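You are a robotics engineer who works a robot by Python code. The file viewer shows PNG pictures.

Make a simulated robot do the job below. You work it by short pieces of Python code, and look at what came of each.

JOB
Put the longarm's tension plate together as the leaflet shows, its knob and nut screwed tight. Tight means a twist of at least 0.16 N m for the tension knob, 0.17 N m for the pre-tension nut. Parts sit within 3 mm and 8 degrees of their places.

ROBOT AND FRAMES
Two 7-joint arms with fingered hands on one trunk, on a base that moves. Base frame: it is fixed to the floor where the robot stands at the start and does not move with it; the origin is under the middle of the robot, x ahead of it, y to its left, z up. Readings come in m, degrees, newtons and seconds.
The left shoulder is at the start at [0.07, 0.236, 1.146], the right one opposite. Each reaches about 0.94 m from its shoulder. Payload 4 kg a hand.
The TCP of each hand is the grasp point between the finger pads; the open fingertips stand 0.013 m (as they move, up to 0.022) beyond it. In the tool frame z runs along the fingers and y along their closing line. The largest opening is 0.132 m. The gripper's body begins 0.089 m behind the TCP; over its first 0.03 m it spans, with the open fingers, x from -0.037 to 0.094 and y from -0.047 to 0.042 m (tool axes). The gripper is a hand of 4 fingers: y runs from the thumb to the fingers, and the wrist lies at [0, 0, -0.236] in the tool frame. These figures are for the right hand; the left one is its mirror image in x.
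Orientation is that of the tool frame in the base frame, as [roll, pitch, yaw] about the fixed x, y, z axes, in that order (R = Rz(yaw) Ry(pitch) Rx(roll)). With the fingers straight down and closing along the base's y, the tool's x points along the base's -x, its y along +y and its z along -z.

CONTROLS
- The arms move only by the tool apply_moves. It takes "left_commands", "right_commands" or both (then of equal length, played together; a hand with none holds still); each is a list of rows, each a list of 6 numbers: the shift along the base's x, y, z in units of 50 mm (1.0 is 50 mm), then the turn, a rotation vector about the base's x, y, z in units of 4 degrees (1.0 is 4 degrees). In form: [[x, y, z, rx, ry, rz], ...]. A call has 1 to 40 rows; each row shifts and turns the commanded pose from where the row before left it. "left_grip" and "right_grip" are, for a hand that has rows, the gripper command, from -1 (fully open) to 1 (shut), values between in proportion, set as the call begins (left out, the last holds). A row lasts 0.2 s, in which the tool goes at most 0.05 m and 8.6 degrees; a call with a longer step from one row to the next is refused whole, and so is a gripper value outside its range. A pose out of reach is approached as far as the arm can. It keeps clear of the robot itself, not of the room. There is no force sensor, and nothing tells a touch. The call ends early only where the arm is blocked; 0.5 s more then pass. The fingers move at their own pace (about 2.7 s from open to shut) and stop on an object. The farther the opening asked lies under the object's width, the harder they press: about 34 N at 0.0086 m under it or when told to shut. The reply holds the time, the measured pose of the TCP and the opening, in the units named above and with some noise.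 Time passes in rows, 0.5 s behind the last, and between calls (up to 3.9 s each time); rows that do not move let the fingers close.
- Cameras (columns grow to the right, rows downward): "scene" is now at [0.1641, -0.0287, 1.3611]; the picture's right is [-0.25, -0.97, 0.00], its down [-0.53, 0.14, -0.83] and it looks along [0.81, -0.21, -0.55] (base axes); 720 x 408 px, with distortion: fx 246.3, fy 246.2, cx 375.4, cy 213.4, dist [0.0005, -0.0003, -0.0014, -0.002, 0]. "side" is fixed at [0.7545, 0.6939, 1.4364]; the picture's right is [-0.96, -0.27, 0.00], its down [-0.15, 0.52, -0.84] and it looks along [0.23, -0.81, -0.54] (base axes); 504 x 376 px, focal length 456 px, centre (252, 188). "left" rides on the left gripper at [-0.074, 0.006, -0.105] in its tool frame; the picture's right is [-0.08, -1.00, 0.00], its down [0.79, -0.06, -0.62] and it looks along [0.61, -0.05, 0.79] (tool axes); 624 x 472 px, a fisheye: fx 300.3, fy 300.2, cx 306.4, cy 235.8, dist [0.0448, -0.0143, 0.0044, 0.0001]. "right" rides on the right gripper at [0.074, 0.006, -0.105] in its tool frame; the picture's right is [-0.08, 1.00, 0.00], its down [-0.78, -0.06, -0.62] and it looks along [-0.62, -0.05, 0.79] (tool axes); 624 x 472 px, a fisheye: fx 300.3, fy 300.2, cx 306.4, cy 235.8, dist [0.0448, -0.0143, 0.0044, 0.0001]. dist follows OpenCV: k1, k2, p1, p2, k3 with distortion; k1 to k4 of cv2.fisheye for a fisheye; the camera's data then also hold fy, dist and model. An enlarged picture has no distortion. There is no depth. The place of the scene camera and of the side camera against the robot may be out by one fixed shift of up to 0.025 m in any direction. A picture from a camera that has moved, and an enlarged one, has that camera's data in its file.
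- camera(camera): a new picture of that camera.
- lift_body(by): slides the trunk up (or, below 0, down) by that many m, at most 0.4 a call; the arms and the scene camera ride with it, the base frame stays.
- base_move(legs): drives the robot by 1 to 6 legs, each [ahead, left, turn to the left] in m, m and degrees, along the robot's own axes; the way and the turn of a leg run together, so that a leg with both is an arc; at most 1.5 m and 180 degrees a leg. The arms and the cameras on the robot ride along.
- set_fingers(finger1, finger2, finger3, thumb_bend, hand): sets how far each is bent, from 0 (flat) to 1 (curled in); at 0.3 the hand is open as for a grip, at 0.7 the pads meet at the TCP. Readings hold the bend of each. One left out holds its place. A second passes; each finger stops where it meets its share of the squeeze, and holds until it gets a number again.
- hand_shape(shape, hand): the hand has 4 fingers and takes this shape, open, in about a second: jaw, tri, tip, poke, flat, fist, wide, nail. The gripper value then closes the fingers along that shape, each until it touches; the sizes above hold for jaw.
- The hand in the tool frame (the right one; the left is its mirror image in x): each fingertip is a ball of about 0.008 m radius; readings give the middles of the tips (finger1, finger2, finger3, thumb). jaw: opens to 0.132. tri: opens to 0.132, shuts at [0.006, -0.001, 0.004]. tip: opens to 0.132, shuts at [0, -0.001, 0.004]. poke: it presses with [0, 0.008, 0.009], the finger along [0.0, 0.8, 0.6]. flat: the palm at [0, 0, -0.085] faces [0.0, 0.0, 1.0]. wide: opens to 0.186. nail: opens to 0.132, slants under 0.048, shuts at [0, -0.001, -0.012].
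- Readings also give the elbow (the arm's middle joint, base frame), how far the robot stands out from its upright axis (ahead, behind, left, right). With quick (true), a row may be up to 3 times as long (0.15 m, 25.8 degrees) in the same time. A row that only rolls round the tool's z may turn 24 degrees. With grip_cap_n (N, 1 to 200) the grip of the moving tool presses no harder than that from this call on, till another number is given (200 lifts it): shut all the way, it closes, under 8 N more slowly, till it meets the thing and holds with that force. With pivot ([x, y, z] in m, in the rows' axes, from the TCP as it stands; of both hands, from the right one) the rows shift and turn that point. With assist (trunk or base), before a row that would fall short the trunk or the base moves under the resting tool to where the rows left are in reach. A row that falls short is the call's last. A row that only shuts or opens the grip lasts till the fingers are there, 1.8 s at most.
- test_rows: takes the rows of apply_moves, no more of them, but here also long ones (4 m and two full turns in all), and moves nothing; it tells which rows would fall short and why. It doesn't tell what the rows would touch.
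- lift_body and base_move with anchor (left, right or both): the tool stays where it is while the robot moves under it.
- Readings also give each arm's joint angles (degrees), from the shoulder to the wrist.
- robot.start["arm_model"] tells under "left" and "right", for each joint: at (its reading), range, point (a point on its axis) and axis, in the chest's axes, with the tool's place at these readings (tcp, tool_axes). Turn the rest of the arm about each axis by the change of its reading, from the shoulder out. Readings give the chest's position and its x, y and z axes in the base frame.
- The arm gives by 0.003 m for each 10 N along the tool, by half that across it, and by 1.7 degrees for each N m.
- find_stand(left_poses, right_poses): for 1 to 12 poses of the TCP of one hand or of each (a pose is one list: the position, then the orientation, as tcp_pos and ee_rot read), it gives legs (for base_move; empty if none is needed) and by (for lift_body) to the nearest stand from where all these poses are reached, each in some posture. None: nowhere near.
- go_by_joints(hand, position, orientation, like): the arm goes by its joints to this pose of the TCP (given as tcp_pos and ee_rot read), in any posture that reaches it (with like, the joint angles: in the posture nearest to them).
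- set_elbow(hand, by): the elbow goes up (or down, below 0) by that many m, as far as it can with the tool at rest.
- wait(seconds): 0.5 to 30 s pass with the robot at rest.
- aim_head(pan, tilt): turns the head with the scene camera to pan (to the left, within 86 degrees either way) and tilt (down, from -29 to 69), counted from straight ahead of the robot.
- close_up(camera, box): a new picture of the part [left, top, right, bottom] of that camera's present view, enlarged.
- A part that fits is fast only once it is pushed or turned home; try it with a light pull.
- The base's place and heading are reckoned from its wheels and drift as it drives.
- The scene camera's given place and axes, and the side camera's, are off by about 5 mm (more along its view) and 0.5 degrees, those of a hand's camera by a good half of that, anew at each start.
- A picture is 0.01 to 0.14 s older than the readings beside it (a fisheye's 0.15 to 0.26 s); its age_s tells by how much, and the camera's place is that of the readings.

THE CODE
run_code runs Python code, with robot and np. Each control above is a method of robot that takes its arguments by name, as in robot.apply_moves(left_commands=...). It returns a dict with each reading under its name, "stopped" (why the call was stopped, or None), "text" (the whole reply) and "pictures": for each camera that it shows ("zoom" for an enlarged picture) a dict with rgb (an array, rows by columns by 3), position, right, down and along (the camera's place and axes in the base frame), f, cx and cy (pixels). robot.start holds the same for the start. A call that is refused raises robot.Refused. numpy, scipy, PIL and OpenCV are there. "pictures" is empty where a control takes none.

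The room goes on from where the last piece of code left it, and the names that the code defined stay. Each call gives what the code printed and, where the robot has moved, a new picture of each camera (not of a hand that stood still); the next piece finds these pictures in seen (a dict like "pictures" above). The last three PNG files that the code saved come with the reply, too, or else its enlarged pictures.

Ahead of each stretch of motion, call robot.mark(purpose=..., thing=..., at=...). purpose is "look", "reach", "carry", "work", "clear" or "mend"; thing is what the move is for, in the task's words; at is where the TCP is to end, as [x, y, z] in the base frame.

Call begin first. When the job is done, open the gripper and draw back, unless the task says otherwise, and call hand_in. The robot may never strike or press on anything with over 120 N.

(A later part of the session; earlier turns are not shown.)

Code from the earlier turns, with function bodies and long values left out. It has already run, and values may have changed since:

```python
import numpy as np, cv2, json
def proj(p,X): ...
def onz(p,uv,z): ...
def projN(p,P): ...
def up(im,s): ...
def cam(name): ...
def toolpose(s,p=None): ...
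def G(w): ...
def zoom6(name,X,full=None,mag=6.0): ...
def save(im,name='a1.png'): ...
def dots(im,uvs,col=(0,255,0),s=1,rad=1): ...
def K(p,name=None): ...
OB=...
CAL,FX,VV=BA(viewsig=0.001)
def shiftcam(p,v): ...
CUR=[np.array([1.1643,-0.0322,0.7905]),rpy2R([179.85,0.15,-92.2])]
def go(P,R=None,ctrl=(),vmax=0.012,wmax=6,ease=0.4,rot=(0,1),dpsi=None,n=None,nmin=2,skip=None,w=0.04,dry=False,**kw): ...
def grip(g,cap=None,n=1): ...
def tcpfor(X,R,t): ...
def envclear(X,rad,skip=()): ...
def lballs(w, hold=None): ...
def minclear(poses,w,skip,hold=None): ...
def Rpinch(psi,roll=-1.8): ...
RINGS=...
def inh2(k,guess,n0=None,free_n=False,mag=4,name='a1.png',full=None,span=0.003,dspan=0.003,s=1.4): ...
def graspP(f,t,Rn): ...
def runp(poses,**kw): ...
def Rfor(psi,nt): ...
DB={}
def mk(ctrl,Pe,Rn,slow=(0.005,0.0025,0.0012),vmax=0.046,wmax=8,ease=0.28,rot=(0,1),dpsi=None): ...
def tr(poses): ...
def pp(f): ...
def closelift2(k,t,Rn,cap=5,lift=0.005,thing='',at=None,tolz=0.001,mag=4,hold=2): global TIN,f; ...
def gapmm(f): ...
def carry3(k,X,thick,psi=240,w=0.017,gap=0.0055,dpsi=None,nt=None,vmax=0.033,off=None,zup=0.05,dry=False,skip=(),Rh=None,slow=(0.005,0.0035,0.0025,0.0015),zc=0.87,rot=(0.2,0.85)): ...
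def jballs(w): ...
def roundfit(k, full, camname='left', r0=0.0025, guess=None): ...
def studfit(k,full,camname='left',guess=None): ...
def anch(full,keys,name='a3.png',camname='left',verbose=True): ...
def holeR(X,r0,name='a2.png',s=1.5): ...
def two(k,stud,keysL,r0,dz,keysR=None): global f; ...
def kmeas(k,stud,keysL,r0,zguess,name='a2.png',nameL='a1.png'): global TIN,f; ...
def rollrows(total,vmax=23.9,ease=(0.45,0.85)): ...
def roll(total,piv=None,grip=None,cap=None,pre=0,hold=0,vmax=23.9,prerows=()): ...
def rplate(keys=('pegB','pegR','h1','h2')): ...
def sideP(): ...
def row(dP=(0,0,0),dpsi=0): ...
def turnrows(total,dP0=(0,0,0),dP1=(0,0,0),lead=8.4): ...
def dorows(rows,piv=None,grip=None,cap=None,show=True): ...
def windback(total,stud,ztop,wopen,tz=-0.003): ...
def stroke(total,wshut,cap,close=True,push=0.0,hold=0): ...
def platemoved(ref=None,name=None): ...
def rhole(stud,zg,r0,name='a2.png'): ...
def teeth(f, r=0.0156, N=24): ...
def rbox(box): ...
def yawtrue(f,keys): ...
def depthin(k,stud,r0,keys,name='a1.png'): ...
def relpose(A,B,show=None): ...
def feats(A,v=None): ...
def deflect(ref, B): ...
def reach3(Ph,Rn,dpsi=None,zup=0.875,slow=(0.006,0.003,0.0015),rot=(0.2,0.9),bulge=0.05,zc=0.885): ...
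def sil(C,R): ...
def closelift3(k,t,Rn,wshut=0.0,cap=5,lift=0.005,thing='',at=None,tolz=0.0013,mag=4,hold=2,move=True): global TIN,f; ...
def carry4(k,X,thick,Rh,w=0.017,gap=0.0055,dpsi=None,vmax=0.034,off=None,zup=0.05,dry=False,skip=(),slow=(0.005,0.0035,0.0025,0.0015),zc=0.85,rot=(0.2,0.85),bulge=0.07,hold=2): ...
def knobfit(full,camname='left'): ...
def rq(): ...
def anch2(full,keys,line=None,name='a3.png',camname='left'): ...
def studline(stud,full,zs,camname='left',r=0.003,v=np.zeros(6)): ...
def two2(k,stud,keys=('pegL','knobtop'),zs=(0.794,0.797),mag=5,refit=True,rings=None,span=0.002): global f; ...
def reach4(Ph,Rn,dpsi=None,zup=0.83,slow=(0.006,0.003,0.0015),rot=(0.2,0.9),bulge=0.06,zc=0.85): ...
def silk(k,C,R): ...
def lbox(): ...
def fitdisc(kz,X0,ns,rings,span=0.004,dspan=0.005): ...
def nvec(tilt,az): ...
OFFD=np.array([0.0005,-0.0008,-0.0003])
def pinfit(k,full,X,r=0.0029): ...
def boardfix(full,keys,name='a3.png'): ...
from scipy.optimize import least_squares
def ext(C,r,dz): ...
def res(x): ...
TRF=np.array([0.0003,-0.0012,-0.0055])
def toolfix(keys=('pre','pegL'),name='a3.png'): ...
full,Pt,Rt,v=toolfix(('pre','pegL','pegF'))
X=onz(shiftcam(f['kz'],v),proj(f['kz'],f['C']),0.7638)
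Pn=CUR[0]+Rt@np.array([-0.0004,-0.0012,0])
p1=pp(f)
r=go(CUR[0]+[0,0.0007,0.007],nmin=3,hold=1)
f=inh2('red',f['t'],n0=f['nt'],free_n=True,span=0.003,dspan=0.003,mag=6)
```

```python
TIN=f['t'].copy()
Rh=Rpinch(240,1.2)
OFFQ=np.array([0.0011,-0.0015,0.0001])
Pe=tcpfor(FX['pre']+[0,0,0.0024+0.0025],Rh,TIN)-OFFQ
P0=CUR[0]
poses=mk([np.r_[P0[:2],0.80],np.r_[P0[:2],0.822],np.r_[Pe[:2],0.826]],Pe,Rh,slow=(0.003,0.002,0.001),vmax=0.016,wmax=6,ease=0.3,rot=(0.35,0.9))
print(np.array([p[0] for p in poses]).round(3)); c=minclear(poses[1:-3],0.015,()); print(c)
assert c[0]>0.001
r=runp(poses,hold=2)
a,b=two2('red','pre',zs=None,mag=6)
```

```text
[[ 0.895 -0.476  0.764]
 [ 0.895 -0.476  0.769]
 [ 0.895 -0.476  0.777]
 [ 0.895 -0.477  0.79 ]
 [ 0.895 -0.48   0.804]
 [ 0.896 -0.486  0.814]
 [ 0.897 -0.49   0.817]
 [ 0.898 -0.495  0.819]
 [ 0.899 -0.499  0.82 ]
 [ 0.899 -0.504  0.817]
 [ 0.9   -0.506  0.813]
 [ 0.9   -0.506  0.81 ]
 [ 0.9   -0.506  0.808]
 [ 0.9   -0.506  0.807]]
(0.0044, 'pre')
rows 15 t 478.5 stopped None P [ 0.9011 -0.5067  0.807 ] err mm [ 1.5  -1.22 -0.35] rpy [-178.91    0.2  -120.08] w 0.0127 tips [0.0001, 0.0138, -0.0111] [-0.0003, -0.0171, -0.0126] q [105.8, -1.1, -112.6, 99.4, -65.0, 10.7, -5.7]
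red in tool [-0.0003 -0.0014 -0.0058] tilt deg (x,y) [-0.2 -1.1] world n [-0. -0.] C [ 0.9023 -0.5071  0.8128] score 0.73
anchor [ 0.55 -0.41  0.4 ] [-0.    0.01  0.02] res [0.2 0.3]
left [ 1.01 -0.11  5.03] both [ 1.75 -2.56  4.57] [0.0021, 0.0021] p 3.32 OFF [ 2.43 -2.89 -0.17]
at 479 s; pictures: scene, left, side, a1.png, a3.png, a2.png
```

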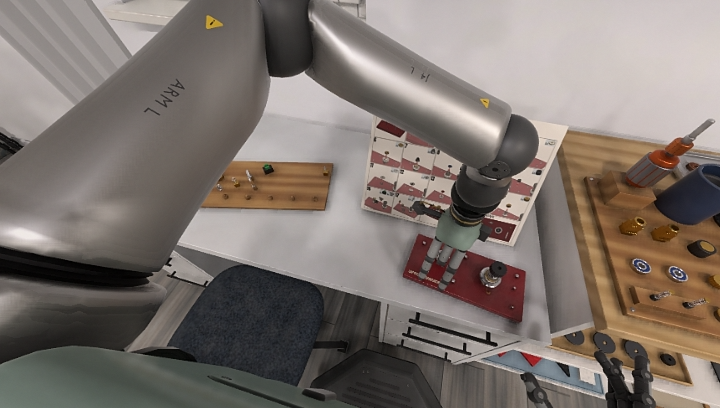

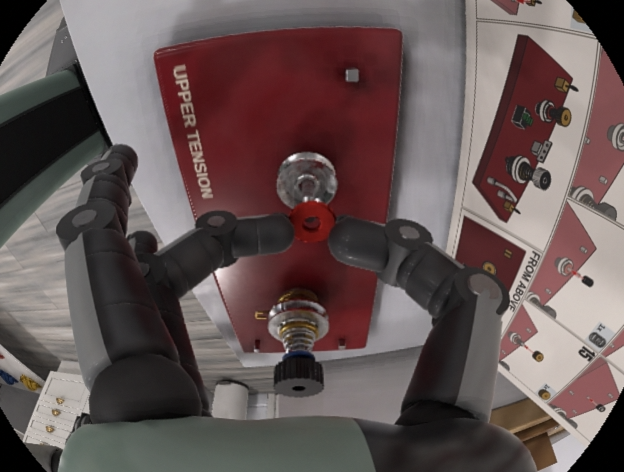

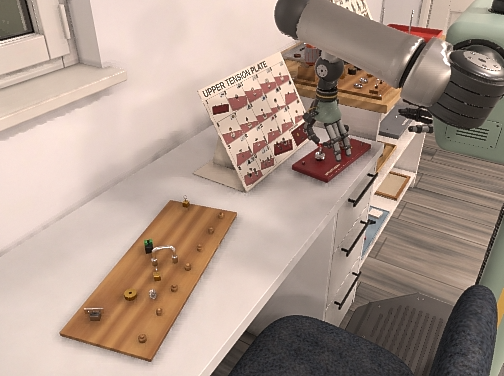

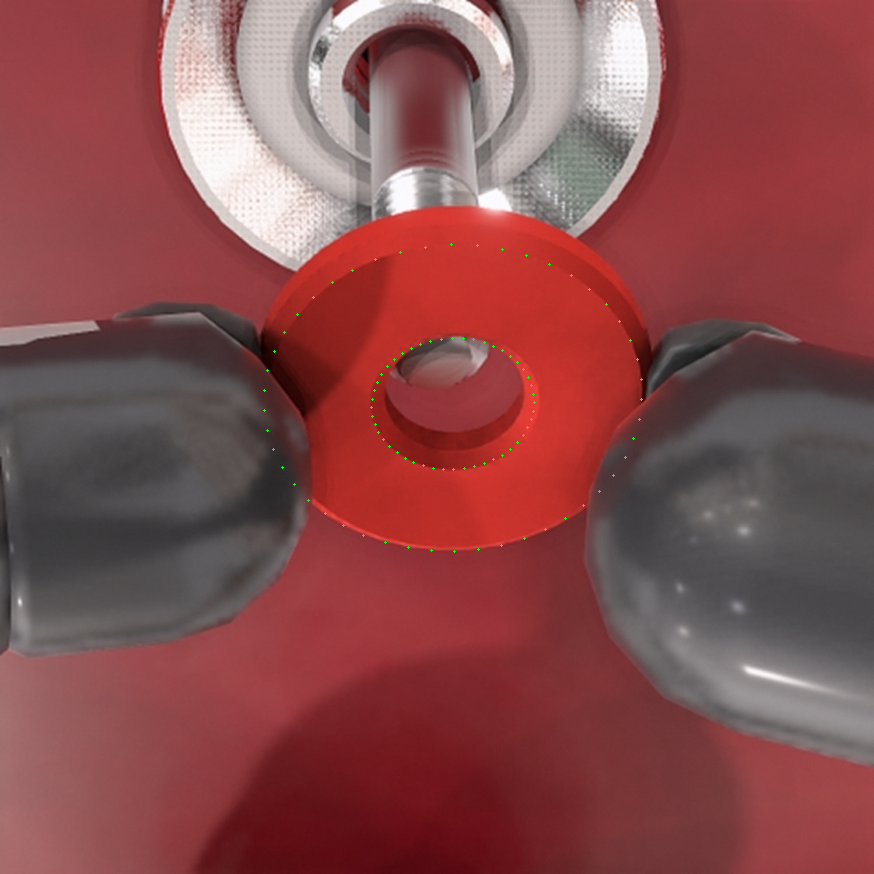

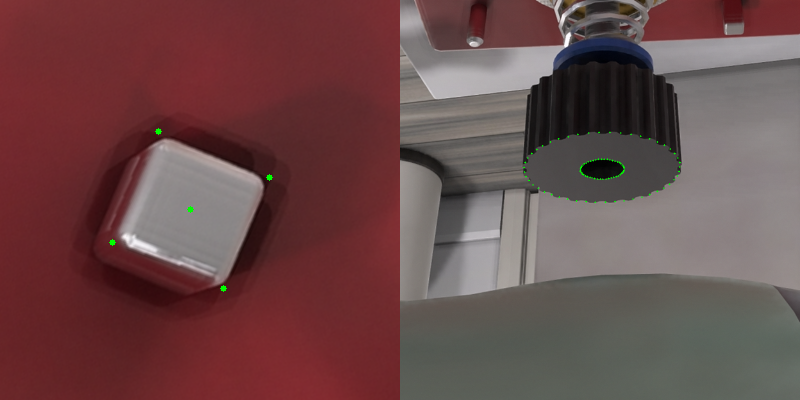

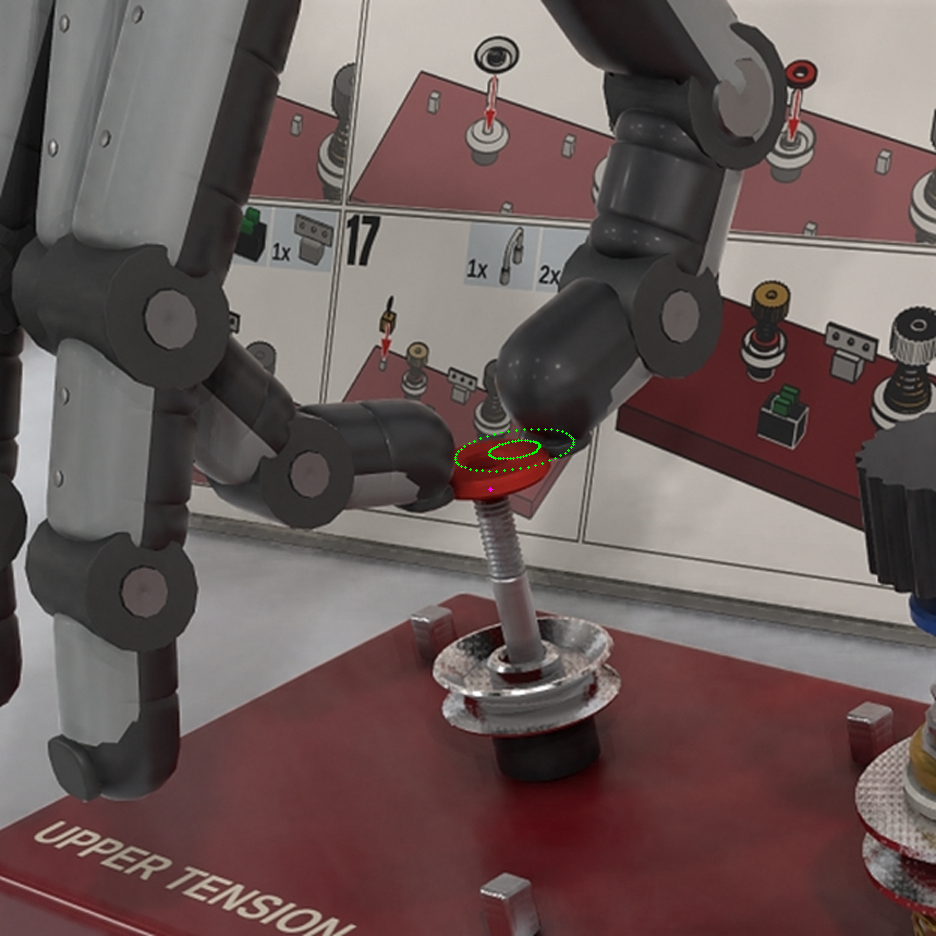

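```python
kz=rq(); im=up(kz['rgb'],4)
Xl=FX['pre']+a
for rr,dz,col in ((0.0094,0,(0,255,0)),(0.00404,0,(0,255,0)),(0.0100,-0.0019,(0,255,255))):
    dots(im,[proj(kz,Xl+[rr*np.cos(t),rr*np.sin(t),dz]) for t in np.linspace(0,2*np.pi,40)],s=4,col=col,rad=1)
dots(im,[proj(kz,FX['pre']-[0,0,z]) for z in (0,0.005,0.01,0.015)],s=4,col=(255,0,255),rad=2)
save(np.clip(im[1000:1600,1000:1600]*1.5,0,255).astype(np.uint8),'a1.png')
```

```text
at 479 s; pictures: a1.png
```

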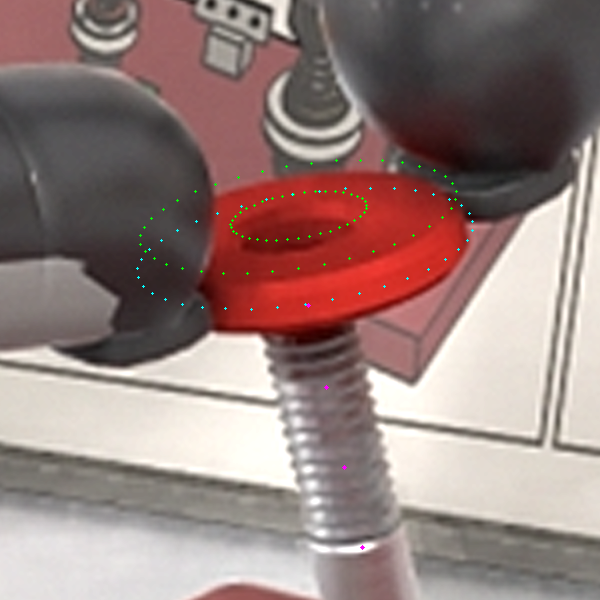

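```python
P=CUR[0]+[-0.0006,0,0]
poses=[(CUR[0].copy(),CUR[1]),(P-[0,0,0.0005],CUR[1]),(P-[0,0,0.0017],CUR[1]),(P-[0,0,0.0032],CUR[1]),(P-[0,0,0.005],CUR[1]),(P-[0,0,0.007],CUR[1])]
robot.mark(purpose='carry',thing='red washer down the pre-tension stud',at=[float(P[0]),float(P[1]),0.781])
r=runp(poses,hold=0)
f=inh2('red',TIN,n0=f['nt'],free_n=True,span=0.002,mag=6); print(pp(f)); save(up(rq()['rgb'],1.5),'a2.png')
```

```text
rows 5 t 479.8 stopped None P [ 0.8997 -0.5063  0.8005] err mm [ 0.64 -0.77  0.18] rpy [-178.83    0.26 -119.94] w 0.0125 tips [0.0001, 0.0138, -0.0111] [-0.0003, -0.0171, -0.0126] q [105.2, -1.3, -113.0, 99.4, -64.7, 10.0, -5.5]
red in tool [-0.0003 -0.0013 -0.0064] tilt deg (x,y) [ 6.1 -0.1] world n [-4.1 -5. ] C [ 0.9008 -0.5066  0.8069] score 0.76
3.708495237714422
at 480 s; pictures: scene, left, side, a1.png, a2.png
```

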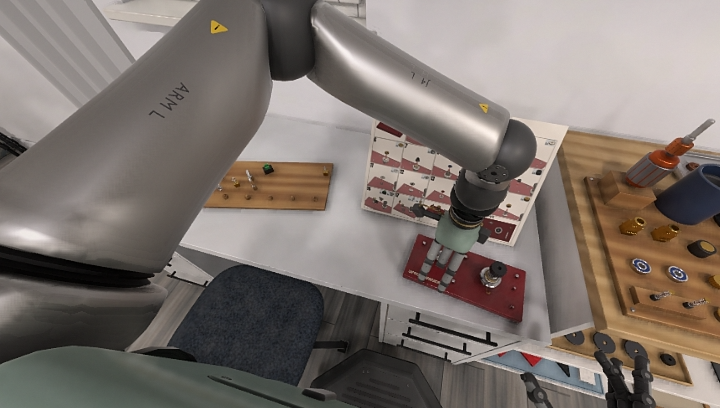

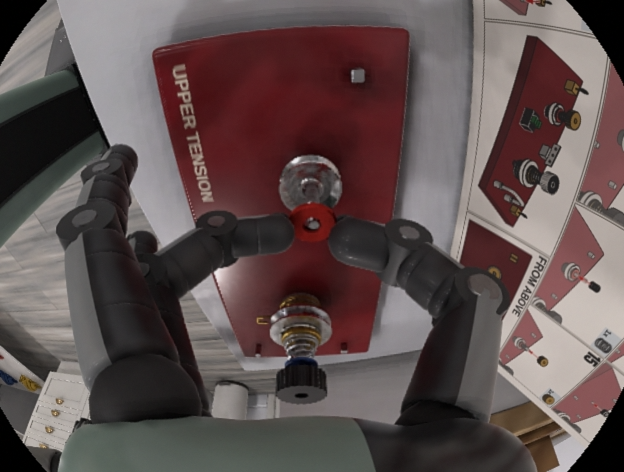

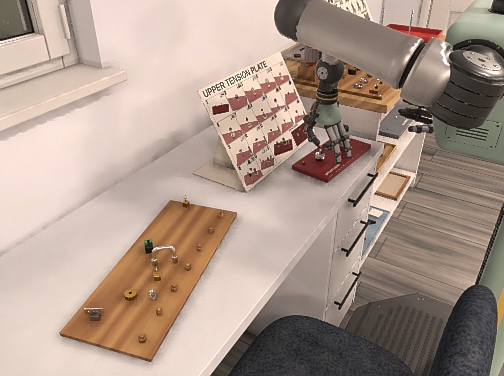

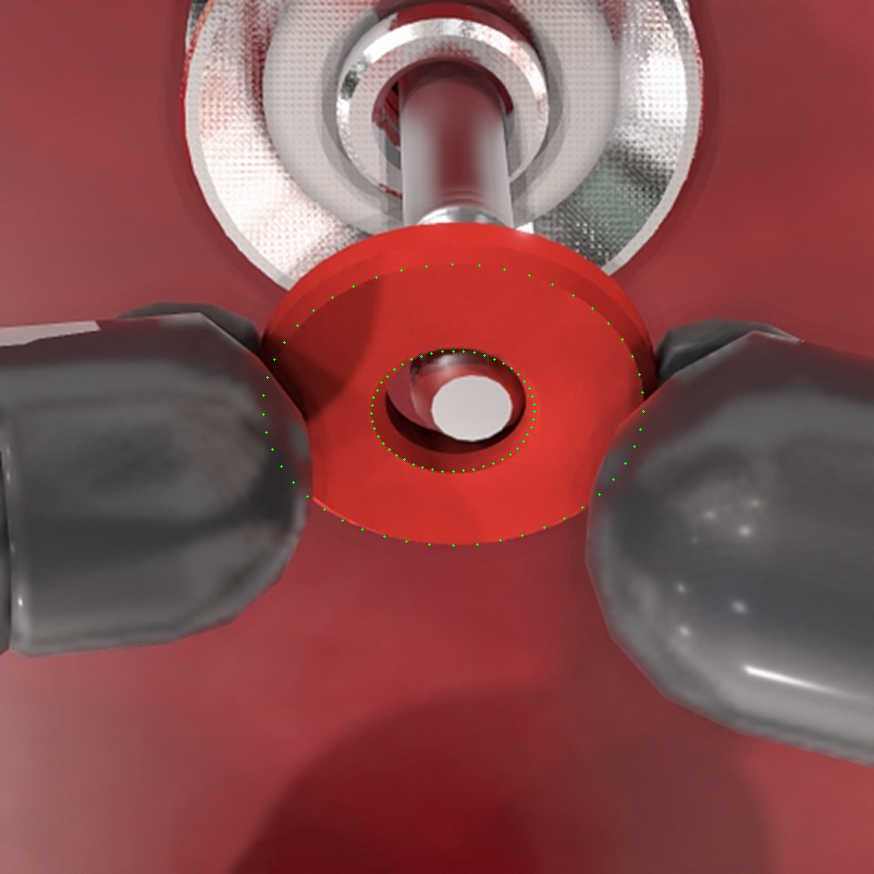

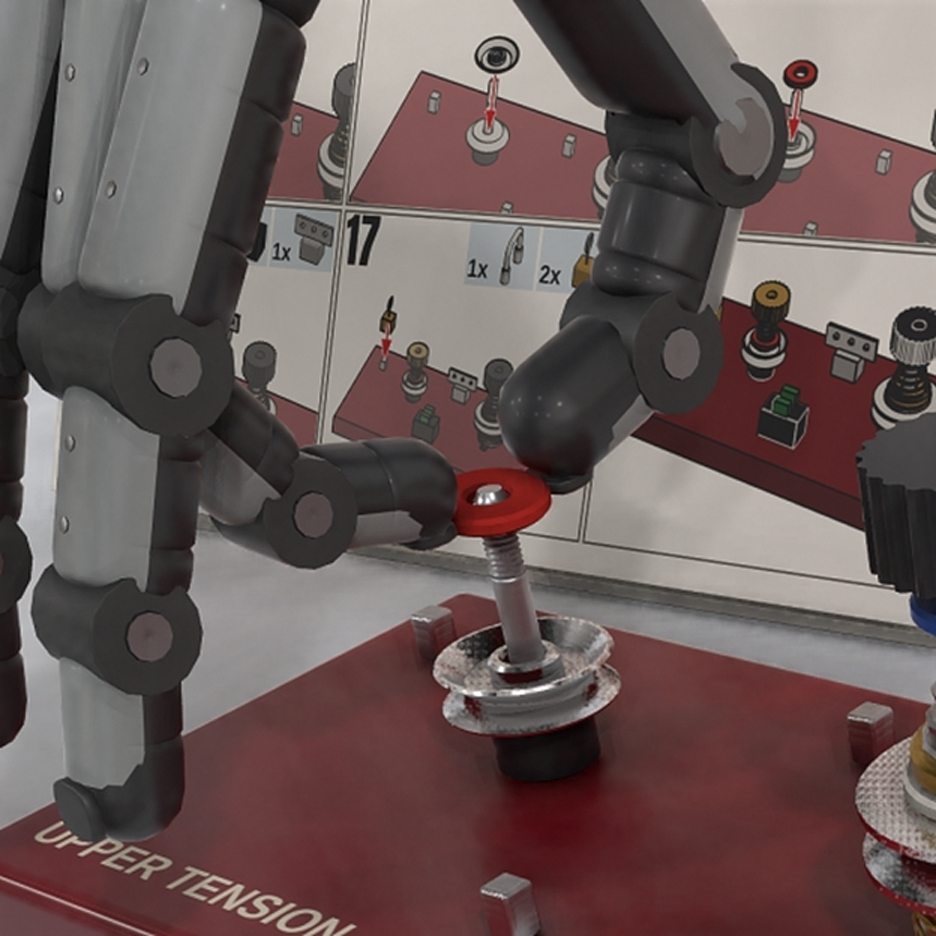

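```python
P=CUR[0]+[0.0007,0.0003,0]
poses=[(CUR[0].copy(),CUR[1])]+[(P-[0,0,d],CUR[1]) for d in (0.001,0.004,0.009,0.014,0.0175,0.019)]
print(poses[-1][0])
r=runp(poses,hold=0)
f=inh2('red',TIN,n0=f['nt'],free_n=True,span=0.002,mag=5); print(pp(f)); save(up(rq()['rgb'],1.5),'a2.png')
for nm in ('spacerhover','domeflat','domehover'):
    print(nm, nm in DB)
```

```text
[ 0.8997 -0.5052  0.7813]
rows 6 t 481.3 stopped None P [ 0.9013 -0.5073  0.7818] err mm [ 1.62 -2.14  0.47] rpy [-178.81    0.2  -120.02] w 0.0124 tips [0.0001, 0.0138, -0.0111] [-0.0003, -0.0171, -0.0126] q [103.3, -1.7, -114.4, 98.2, -63.6, 8.4, -6.3]
red in tool [ 0.0018 -0.0014 -0.0034] tilt deg (x,y) [ 3.9 -1.4] world n [-1.8 -3.6] C [ 0.9016 -0.5096  0.7852] score 0.72
3.4928135149741277
spacerhover False
domeflat False
domehover False
at 481 s; pictures: scene, left, side, a1.png, a2.png
```

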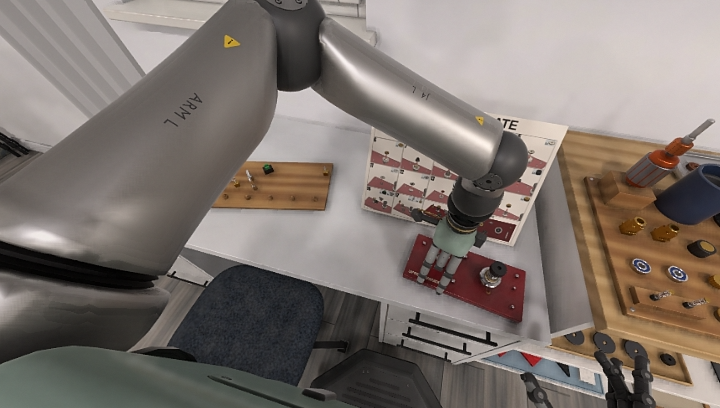

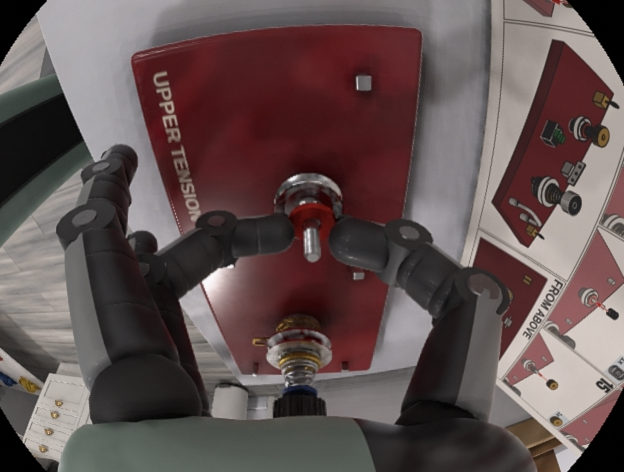

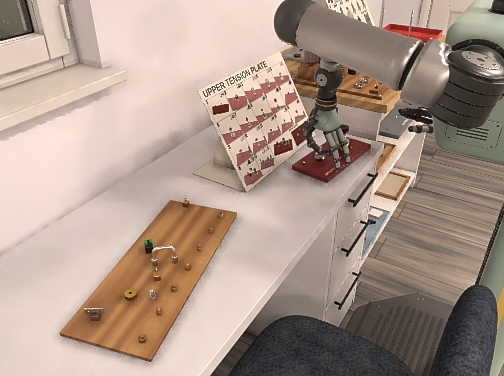

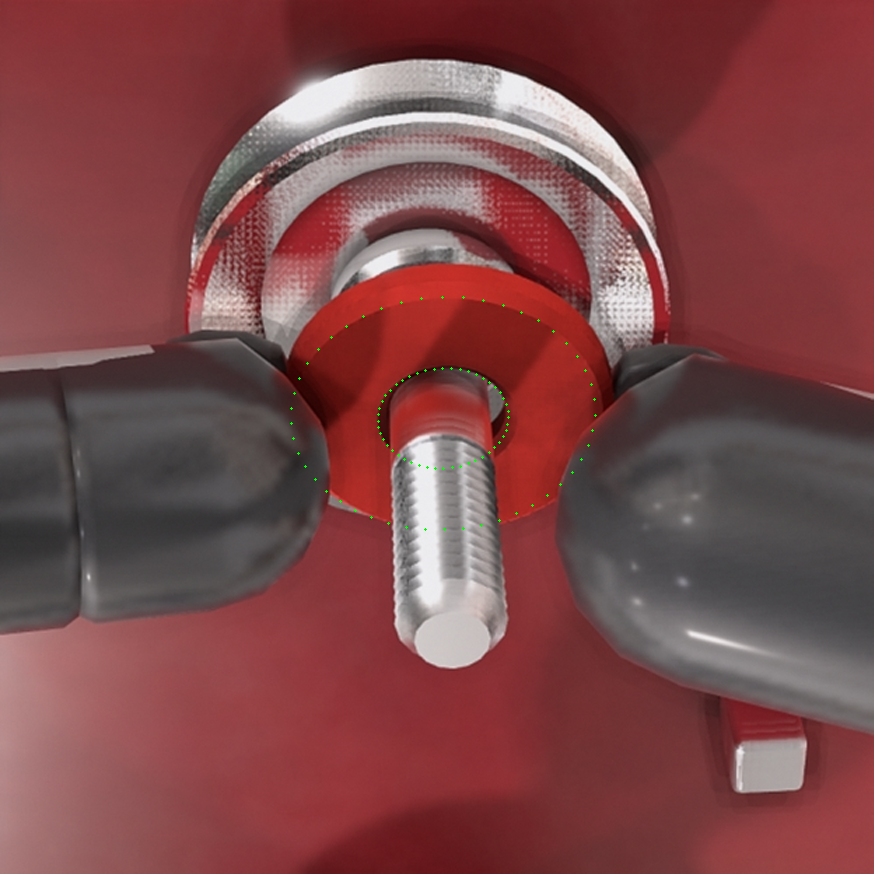

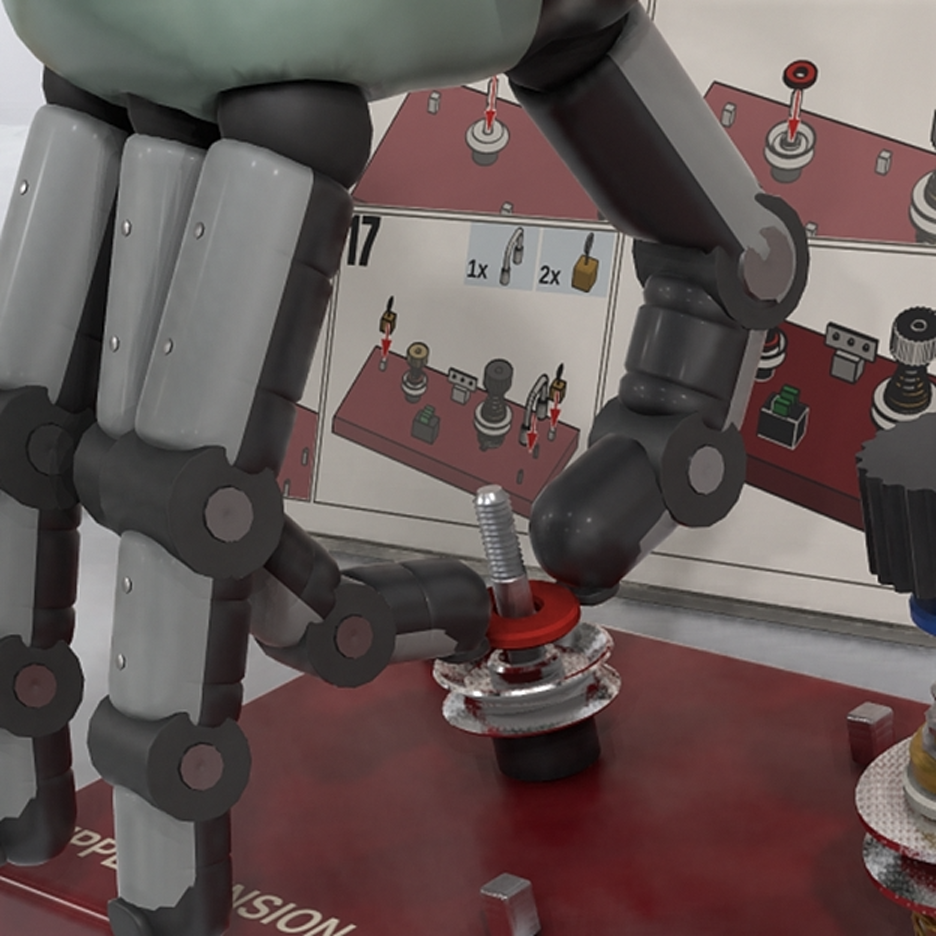

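```python
OB['pre']=[(FX['pre'][0],FX['pre'][1],0.003,0.8081),(FX['pre'][0],FX['pre'][1],0.0158,0.783),(FX['pre'][0],FX['pre'][1],0.0102,0.786)]
Xs=np.array([1.1356,0.1268,0.765])
for psi in range(240,260,2):
    R=Rpinch(psi,-3.0); P=tcpfor(np.r_[Xs[:2],0.7497],R,[0,-0.0015,-0.003]); B=lballs(0.024)
    print(psi,envclear(P+B[:,:3]@R.T,B[:,3],('spring','desk','board')),end=' ')
Rw=Rpinch(248,-3.0); TS=np.array([0.0002,-0.0015,-0.0105])
Pg=tcpfor(np.r_[Xs[:2],0.7572],Rw,TS)-OFFD; print(Pg)
Ph=Pg+[0,0.0,0.008]
poses=reach4(Ph,Rw,bulge=0.07,slow=(0.007,0.004,0.002))
c=minclear(poses[1:],0.024,('spring','plate')); print(len(poses),c,tr(poses))
print(np.array([p[0] for p in poses]).round(3)[-9:])
```

```text
240 (0.0004, 'pin_dome') 242 (0.0017, 'pin_dome') 244 (0.0031, 'pin_dome') 246 (0.0045, 'pin_dome') 248 (0.0059, 'pin_dome') 250 (0.0047, 'nut') 252 (0.0033, 'nut') 254 (0.0018, 'nut') 256 (0.0004, 'nut') 258 (-0.001, 'nut') [1.1333 0.1286 0.7471]
24 (0.0058, 'pre') every row is in reach
[[1.071 0.02  0.833]
 [1.091 0.058 0.828]
 [1.112 0.095 0.82 ]
 [1.129 0.122 0.803]
 [1.133 0.128 0.78 ]
 [1.133 0.129 0.768]
 [1.133 0.129 0.761]
 [1.133 0.129 0.757]
 [1.133 0.129 0.755]]
at 481 s; pictures: scene, side
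```

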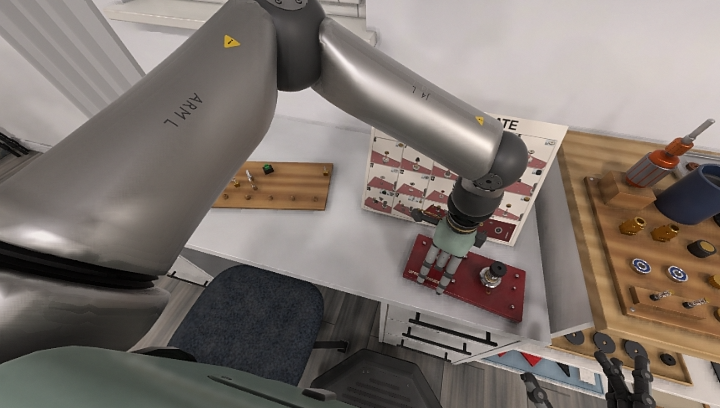

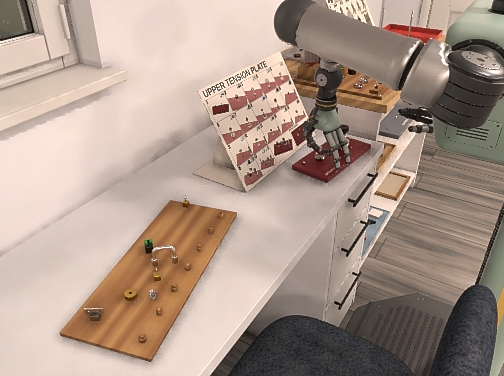

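```python
robot.mark(purpose='clear',thing='red washer',at=[float(x) for x in CUR[0]])
r=grip(G(0.025),n=1)
robot.mark(purpose='reach',thing='small spring',at=[float(x) for x in Pg])
r=runp(poses,hold=2)
full=cam('left'); z=zoom6('left',Xs-[0,0,0.007],full,5); kzs=K(z)
im=up(z['rgb'],1.5); 
for zz,col in ((0.765,(0,255,0)),(0.7497,(255,0,255))):
    dots(im,[proj(kzs,np.r_[Xs[:2]+0.0065*np.array([np.cos(t),np.sin(t)]),zz]) for t in np.linspace(0,2*np.pi,30)],s=1.5,col=col,rad=1)
save(im,'a1.png')
save(up(rq()['rgb'],1.5),'a2.png')
z2=zoom6('side',Xs,mag=6); save(up(z2['rgb'],2),'a3.png')
```

```text
t 482.8 stopped None w 0.0245 tips [0.0006, 0.0202, -0.0115] [-0.0002, -0.0226, -0.0121] [0.9016, -0.5064, 0.7831] [-178.8, 0.3, -120.0]
rows 25 t 488.6 stopped None P [1.1334 0.1265 0.756 ] err mm [ 0.08 -2.05  0.94] rpy [ 177.15   -0.   -112.03] w 0.0248 tips [0.0006, 0.0202, -0.0115] [-0.0002, -0.0226, -0.0121] q [99.8, 61.1, -126.3, 60.8, -70.4, 16.9, -96.8]
at 489 s; pictures: scene, right, left, side, a1.png, a2.png, a3.png
```

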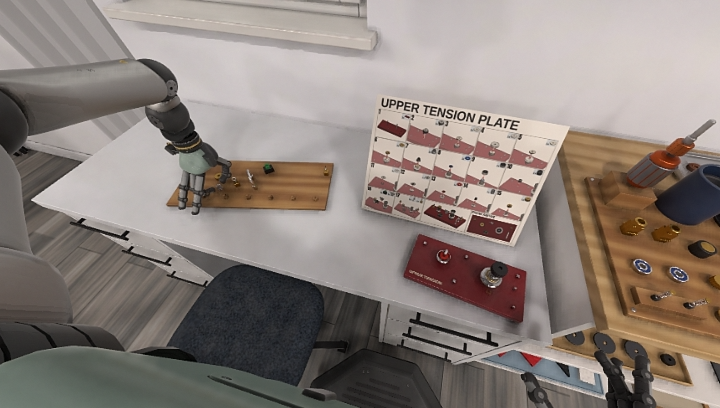

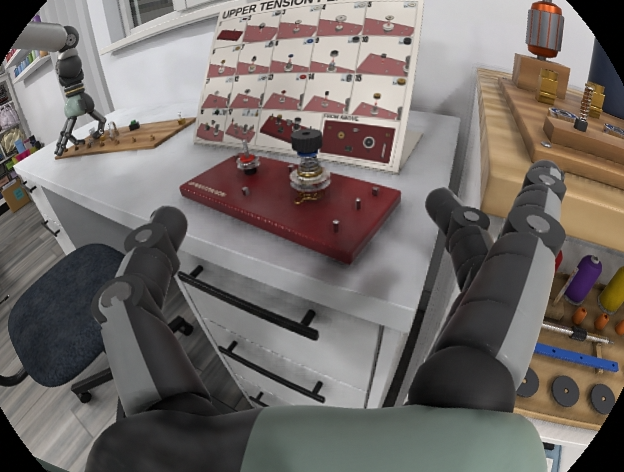

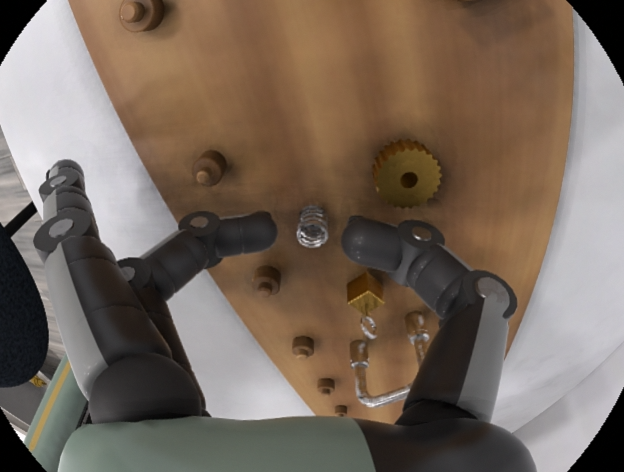

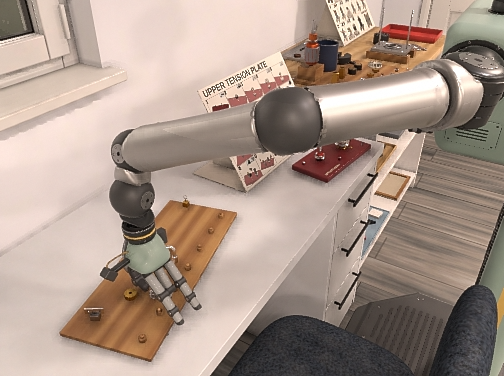

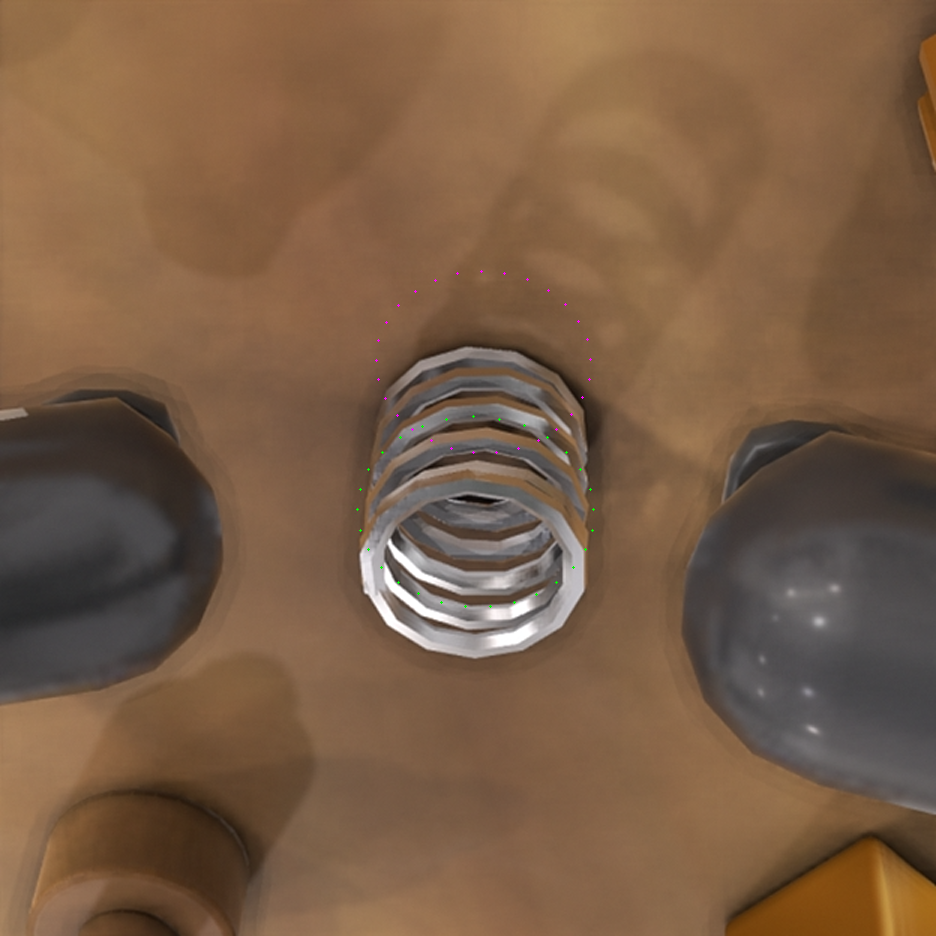

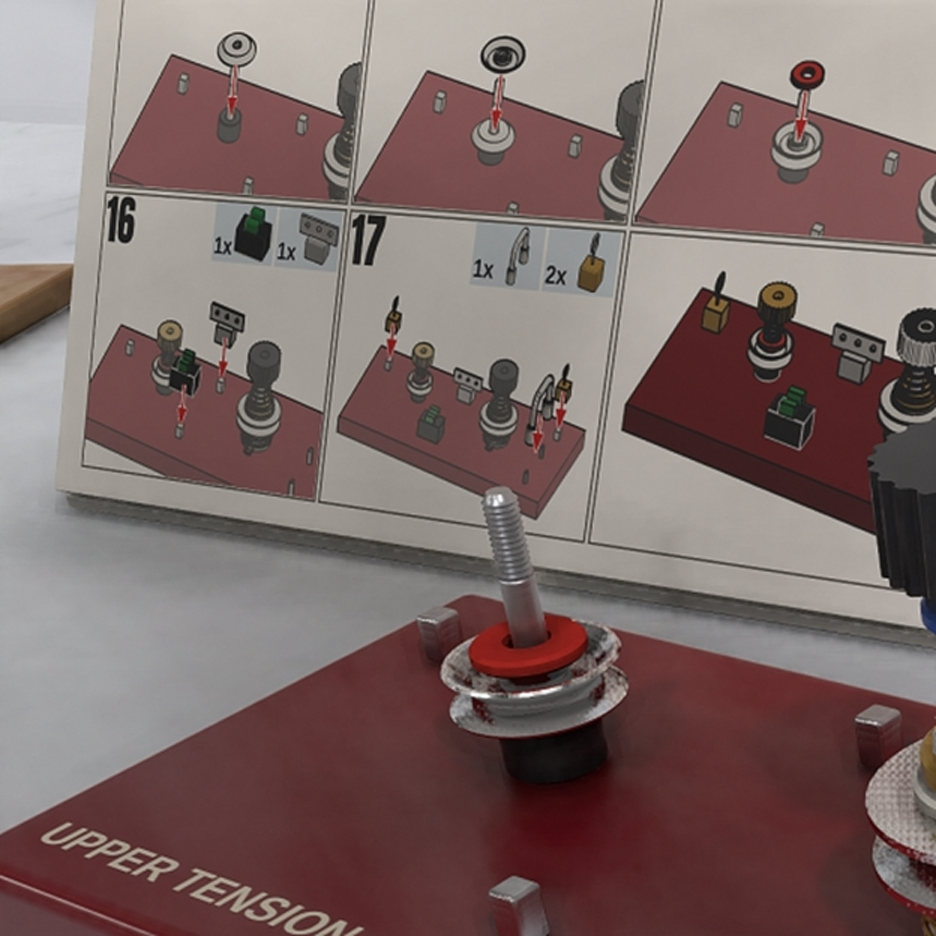

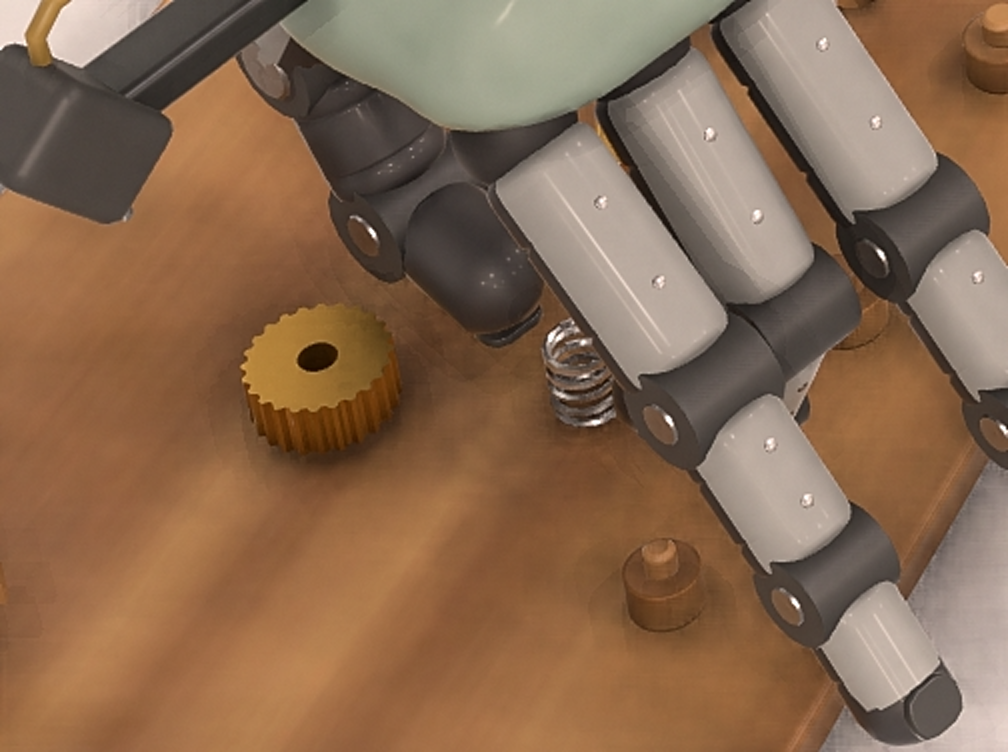

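```python
kz=kzs; Pt,Rt=toolpose('left',full); print(Pt,CUR[0],Pt-CUR[0])
def ext(C,r,dz):
    th=np.linspace(0,2*np.pi,720); uv,_=projN(kz,C+np.c_[r*np.cos(th),r*np.sin(th),np.full_like(th,dz)]); uv=uv*1.5
    return uv[:,0].min(),uv[:,0].max(),uv[:,1].min(),uv[:,1].max()
zb=0.7497+(Pt[2]-CUR[0][2])  # board height in the picture's frame, if the hand is at its commanded height
def res(x):
    C=np.r_[x[:2]*1e-3,zb]; R_,H=x[2:]*1e-3
    a=ext(C,R_,0.0006); b=ext(C,R_,H-0.0006)
    return [a[2]-347,a[1]-587,b[0]-360,b[1]-586,b[3]-657]
s=least_squares(res,np.r_[Xs[:2]*1e3,6.3,14]); print(s.x.round(2),np.round(s.fun,1))
C=np.r_[s.x[:2]*1e-3,zb]; print('base in tool',Rt.T@(C-Pt))
# the pedestals tell how far the hand is off
```

```text
[1.1334 0.1265 0.756 ] [1.1333 0.1286 0.7551] [ 0.0001 -0.002   0.0009]
[1134.27  122.83    6.42   14.52] [ 0.  -1.7 -0.   1.6 -0. ]
base in tool [ 0.0031 -0.0025  0.0053]
at 489 s; pictures: none, as the robot has not moved
```

```python
RINGS['spring']=[(0.0064,-0.0006,1),(0.0050,-0.0006,0.6),(0.0064,-0.0139,0.4)]
TS=np.array([0.0002,-0.0022,-0.0169])
Pn=CUR[0]+Rt@np.array([0.0012,-0.0006,0]); Pn[2]=0.7474
r=go(Pn,ctrl=[np.r_[Pn[:2],CUR[0][2]-0.003]],vmax=0.004,hold=1,grip=G(0.020))
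f=inh2('spring',TS,span=0.002,dspan=0.0003,mag=6,name='a1.png')
print('to grasp',((graspP(f,TS,Rw)-CUR[0])*1e3).round(1),r['left_fingertips'])
```

```text
rows 5 t 490.1 stopped None P [1.1343 0.1248 0.7472] err mm [ 0.97 -2.37 -0.18] rpy [ 177.19    0.01 -111.93] w 0.0202 tips [0.0006, 0.0175, -0.011] [0.0011, -0.0197, -0.012] q [98.6, 60.9, -126.0, 60.7, -69.4, 16.9, -96.3]
spring in tool [ 0.0001 -0.0002 -0.0163] tilt deg (x,y) [-0.   2.8] world n [0. 0.] C [1.1352 0.1244 0.7634] score 1.26
to grasp [-1.9  0.8 -0.5] [[-0.0235, 0.0989, -0.009], [0.0006, 0.0175, -0.011], [0.0229, 0.1013, -0.0101], [0.0011, -0.0197, -0.012]]
at 490 s; pictures: scene, left, side, a1.png
```

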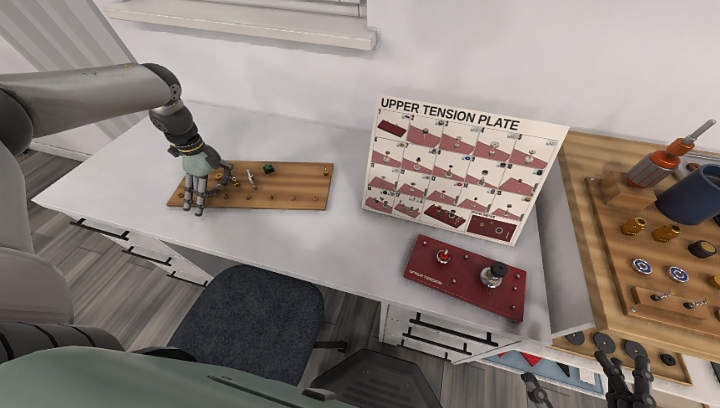

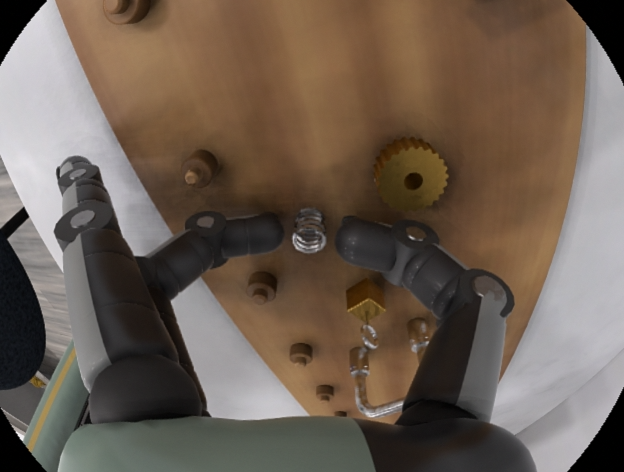

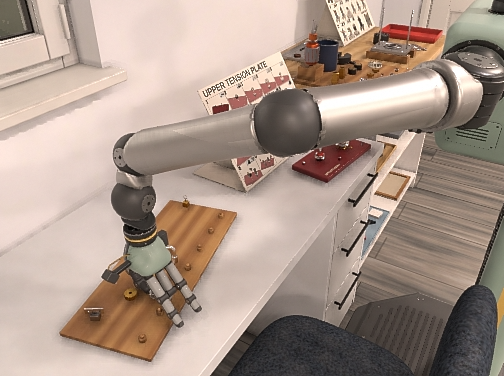

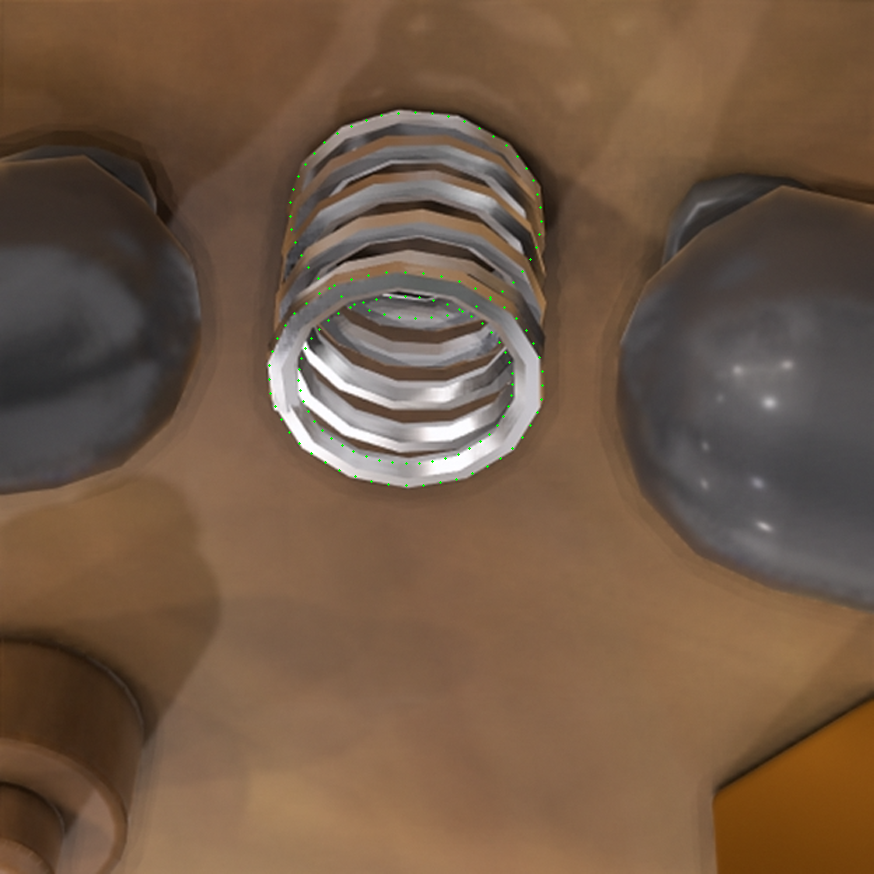

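```python
TS=np.array([0.0001,-0.0012,-0.0163])
r=go(graspP(f,TS,Rw),nmin=1,hold=0)
r=grip(G(0.0025),cap=6,n=2); print(r['left_fingertips'])
f=inh2('spring',TS,n0=f['nt'],free_n=True,span=0.002,dspan=0.0005,mag=6,name='a3.png',s=1); p1=pp(f)
robot.mark(purpose='carry',thing='small spring to the pre-tension stud',at=[0.9019,-0.5074,0.81])
r=go(CUR[0]+[0,0,0.005],nmin=2,hold=1)
f=inh2('spring',f['t'],n0=f['nt'],free_n=True,span=0.002,dspan=0.0005,mag=6); print(p1,pp(f))
```

```text
rows 1 t 490.6 stopped None P [1.1321 0.1269 0.7476] err mm [-0.28 -0.71  0.18] rpy [ 177.15    0.03 -112.03] w 0.0202 tips [0.0006, 0.0175, -0.011] [0.0011, -0.0197, -0.012] q [98.8, 61.1, -126.0, 61.1, -69.5, 16.7, -96.3]
t 491.9 stopped None w 0.0094 tips [0.0002, 0.0117, -0.0122] [-0.0002, -0.015, -0.0131] [1.1328, 0.125, 0.7478] [177.1, 0.0, -112.0]
[[-0.0233, 0.094, -0.0051], [0.0002, 0.0117, -0.0122], [0.0227, 0.0891, -0.0019], [-0.0002, -0.015, -0.0131]]
spring in tool [ 0.0001 -0.0013 -0.0164] tilt deg (x,y) [0.8 2.7] world n [-0.1 -0.8] C [1.1342 0.1257 0.7639] score 1.14
rows 3 t 493.0 stopped None P [1.1333 0.126  0.7537] err mm [ 0.97 -1.57  1.3 ] rpy [ 177.14    0.02 -111.97] w 0.0087 tips [-0.0003, 0.0112, -0.0109] [0.0004, -0.0141, -0.0132] q [99.5, 61.3, -126.0, 61.2, -70.3, 16.6, -96.5]
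spring in tool [ 0.0002 -0.001  -0.0162] tilt deg (x,y) [0.9 3.7] world n [-1.2 -0.6] C [1.1349 0.1251 0.7698] score 1.07
10.251975705057387 10.198245976546337
at 493 s; pictures: scene, left, side, a3.png, a1.png
```

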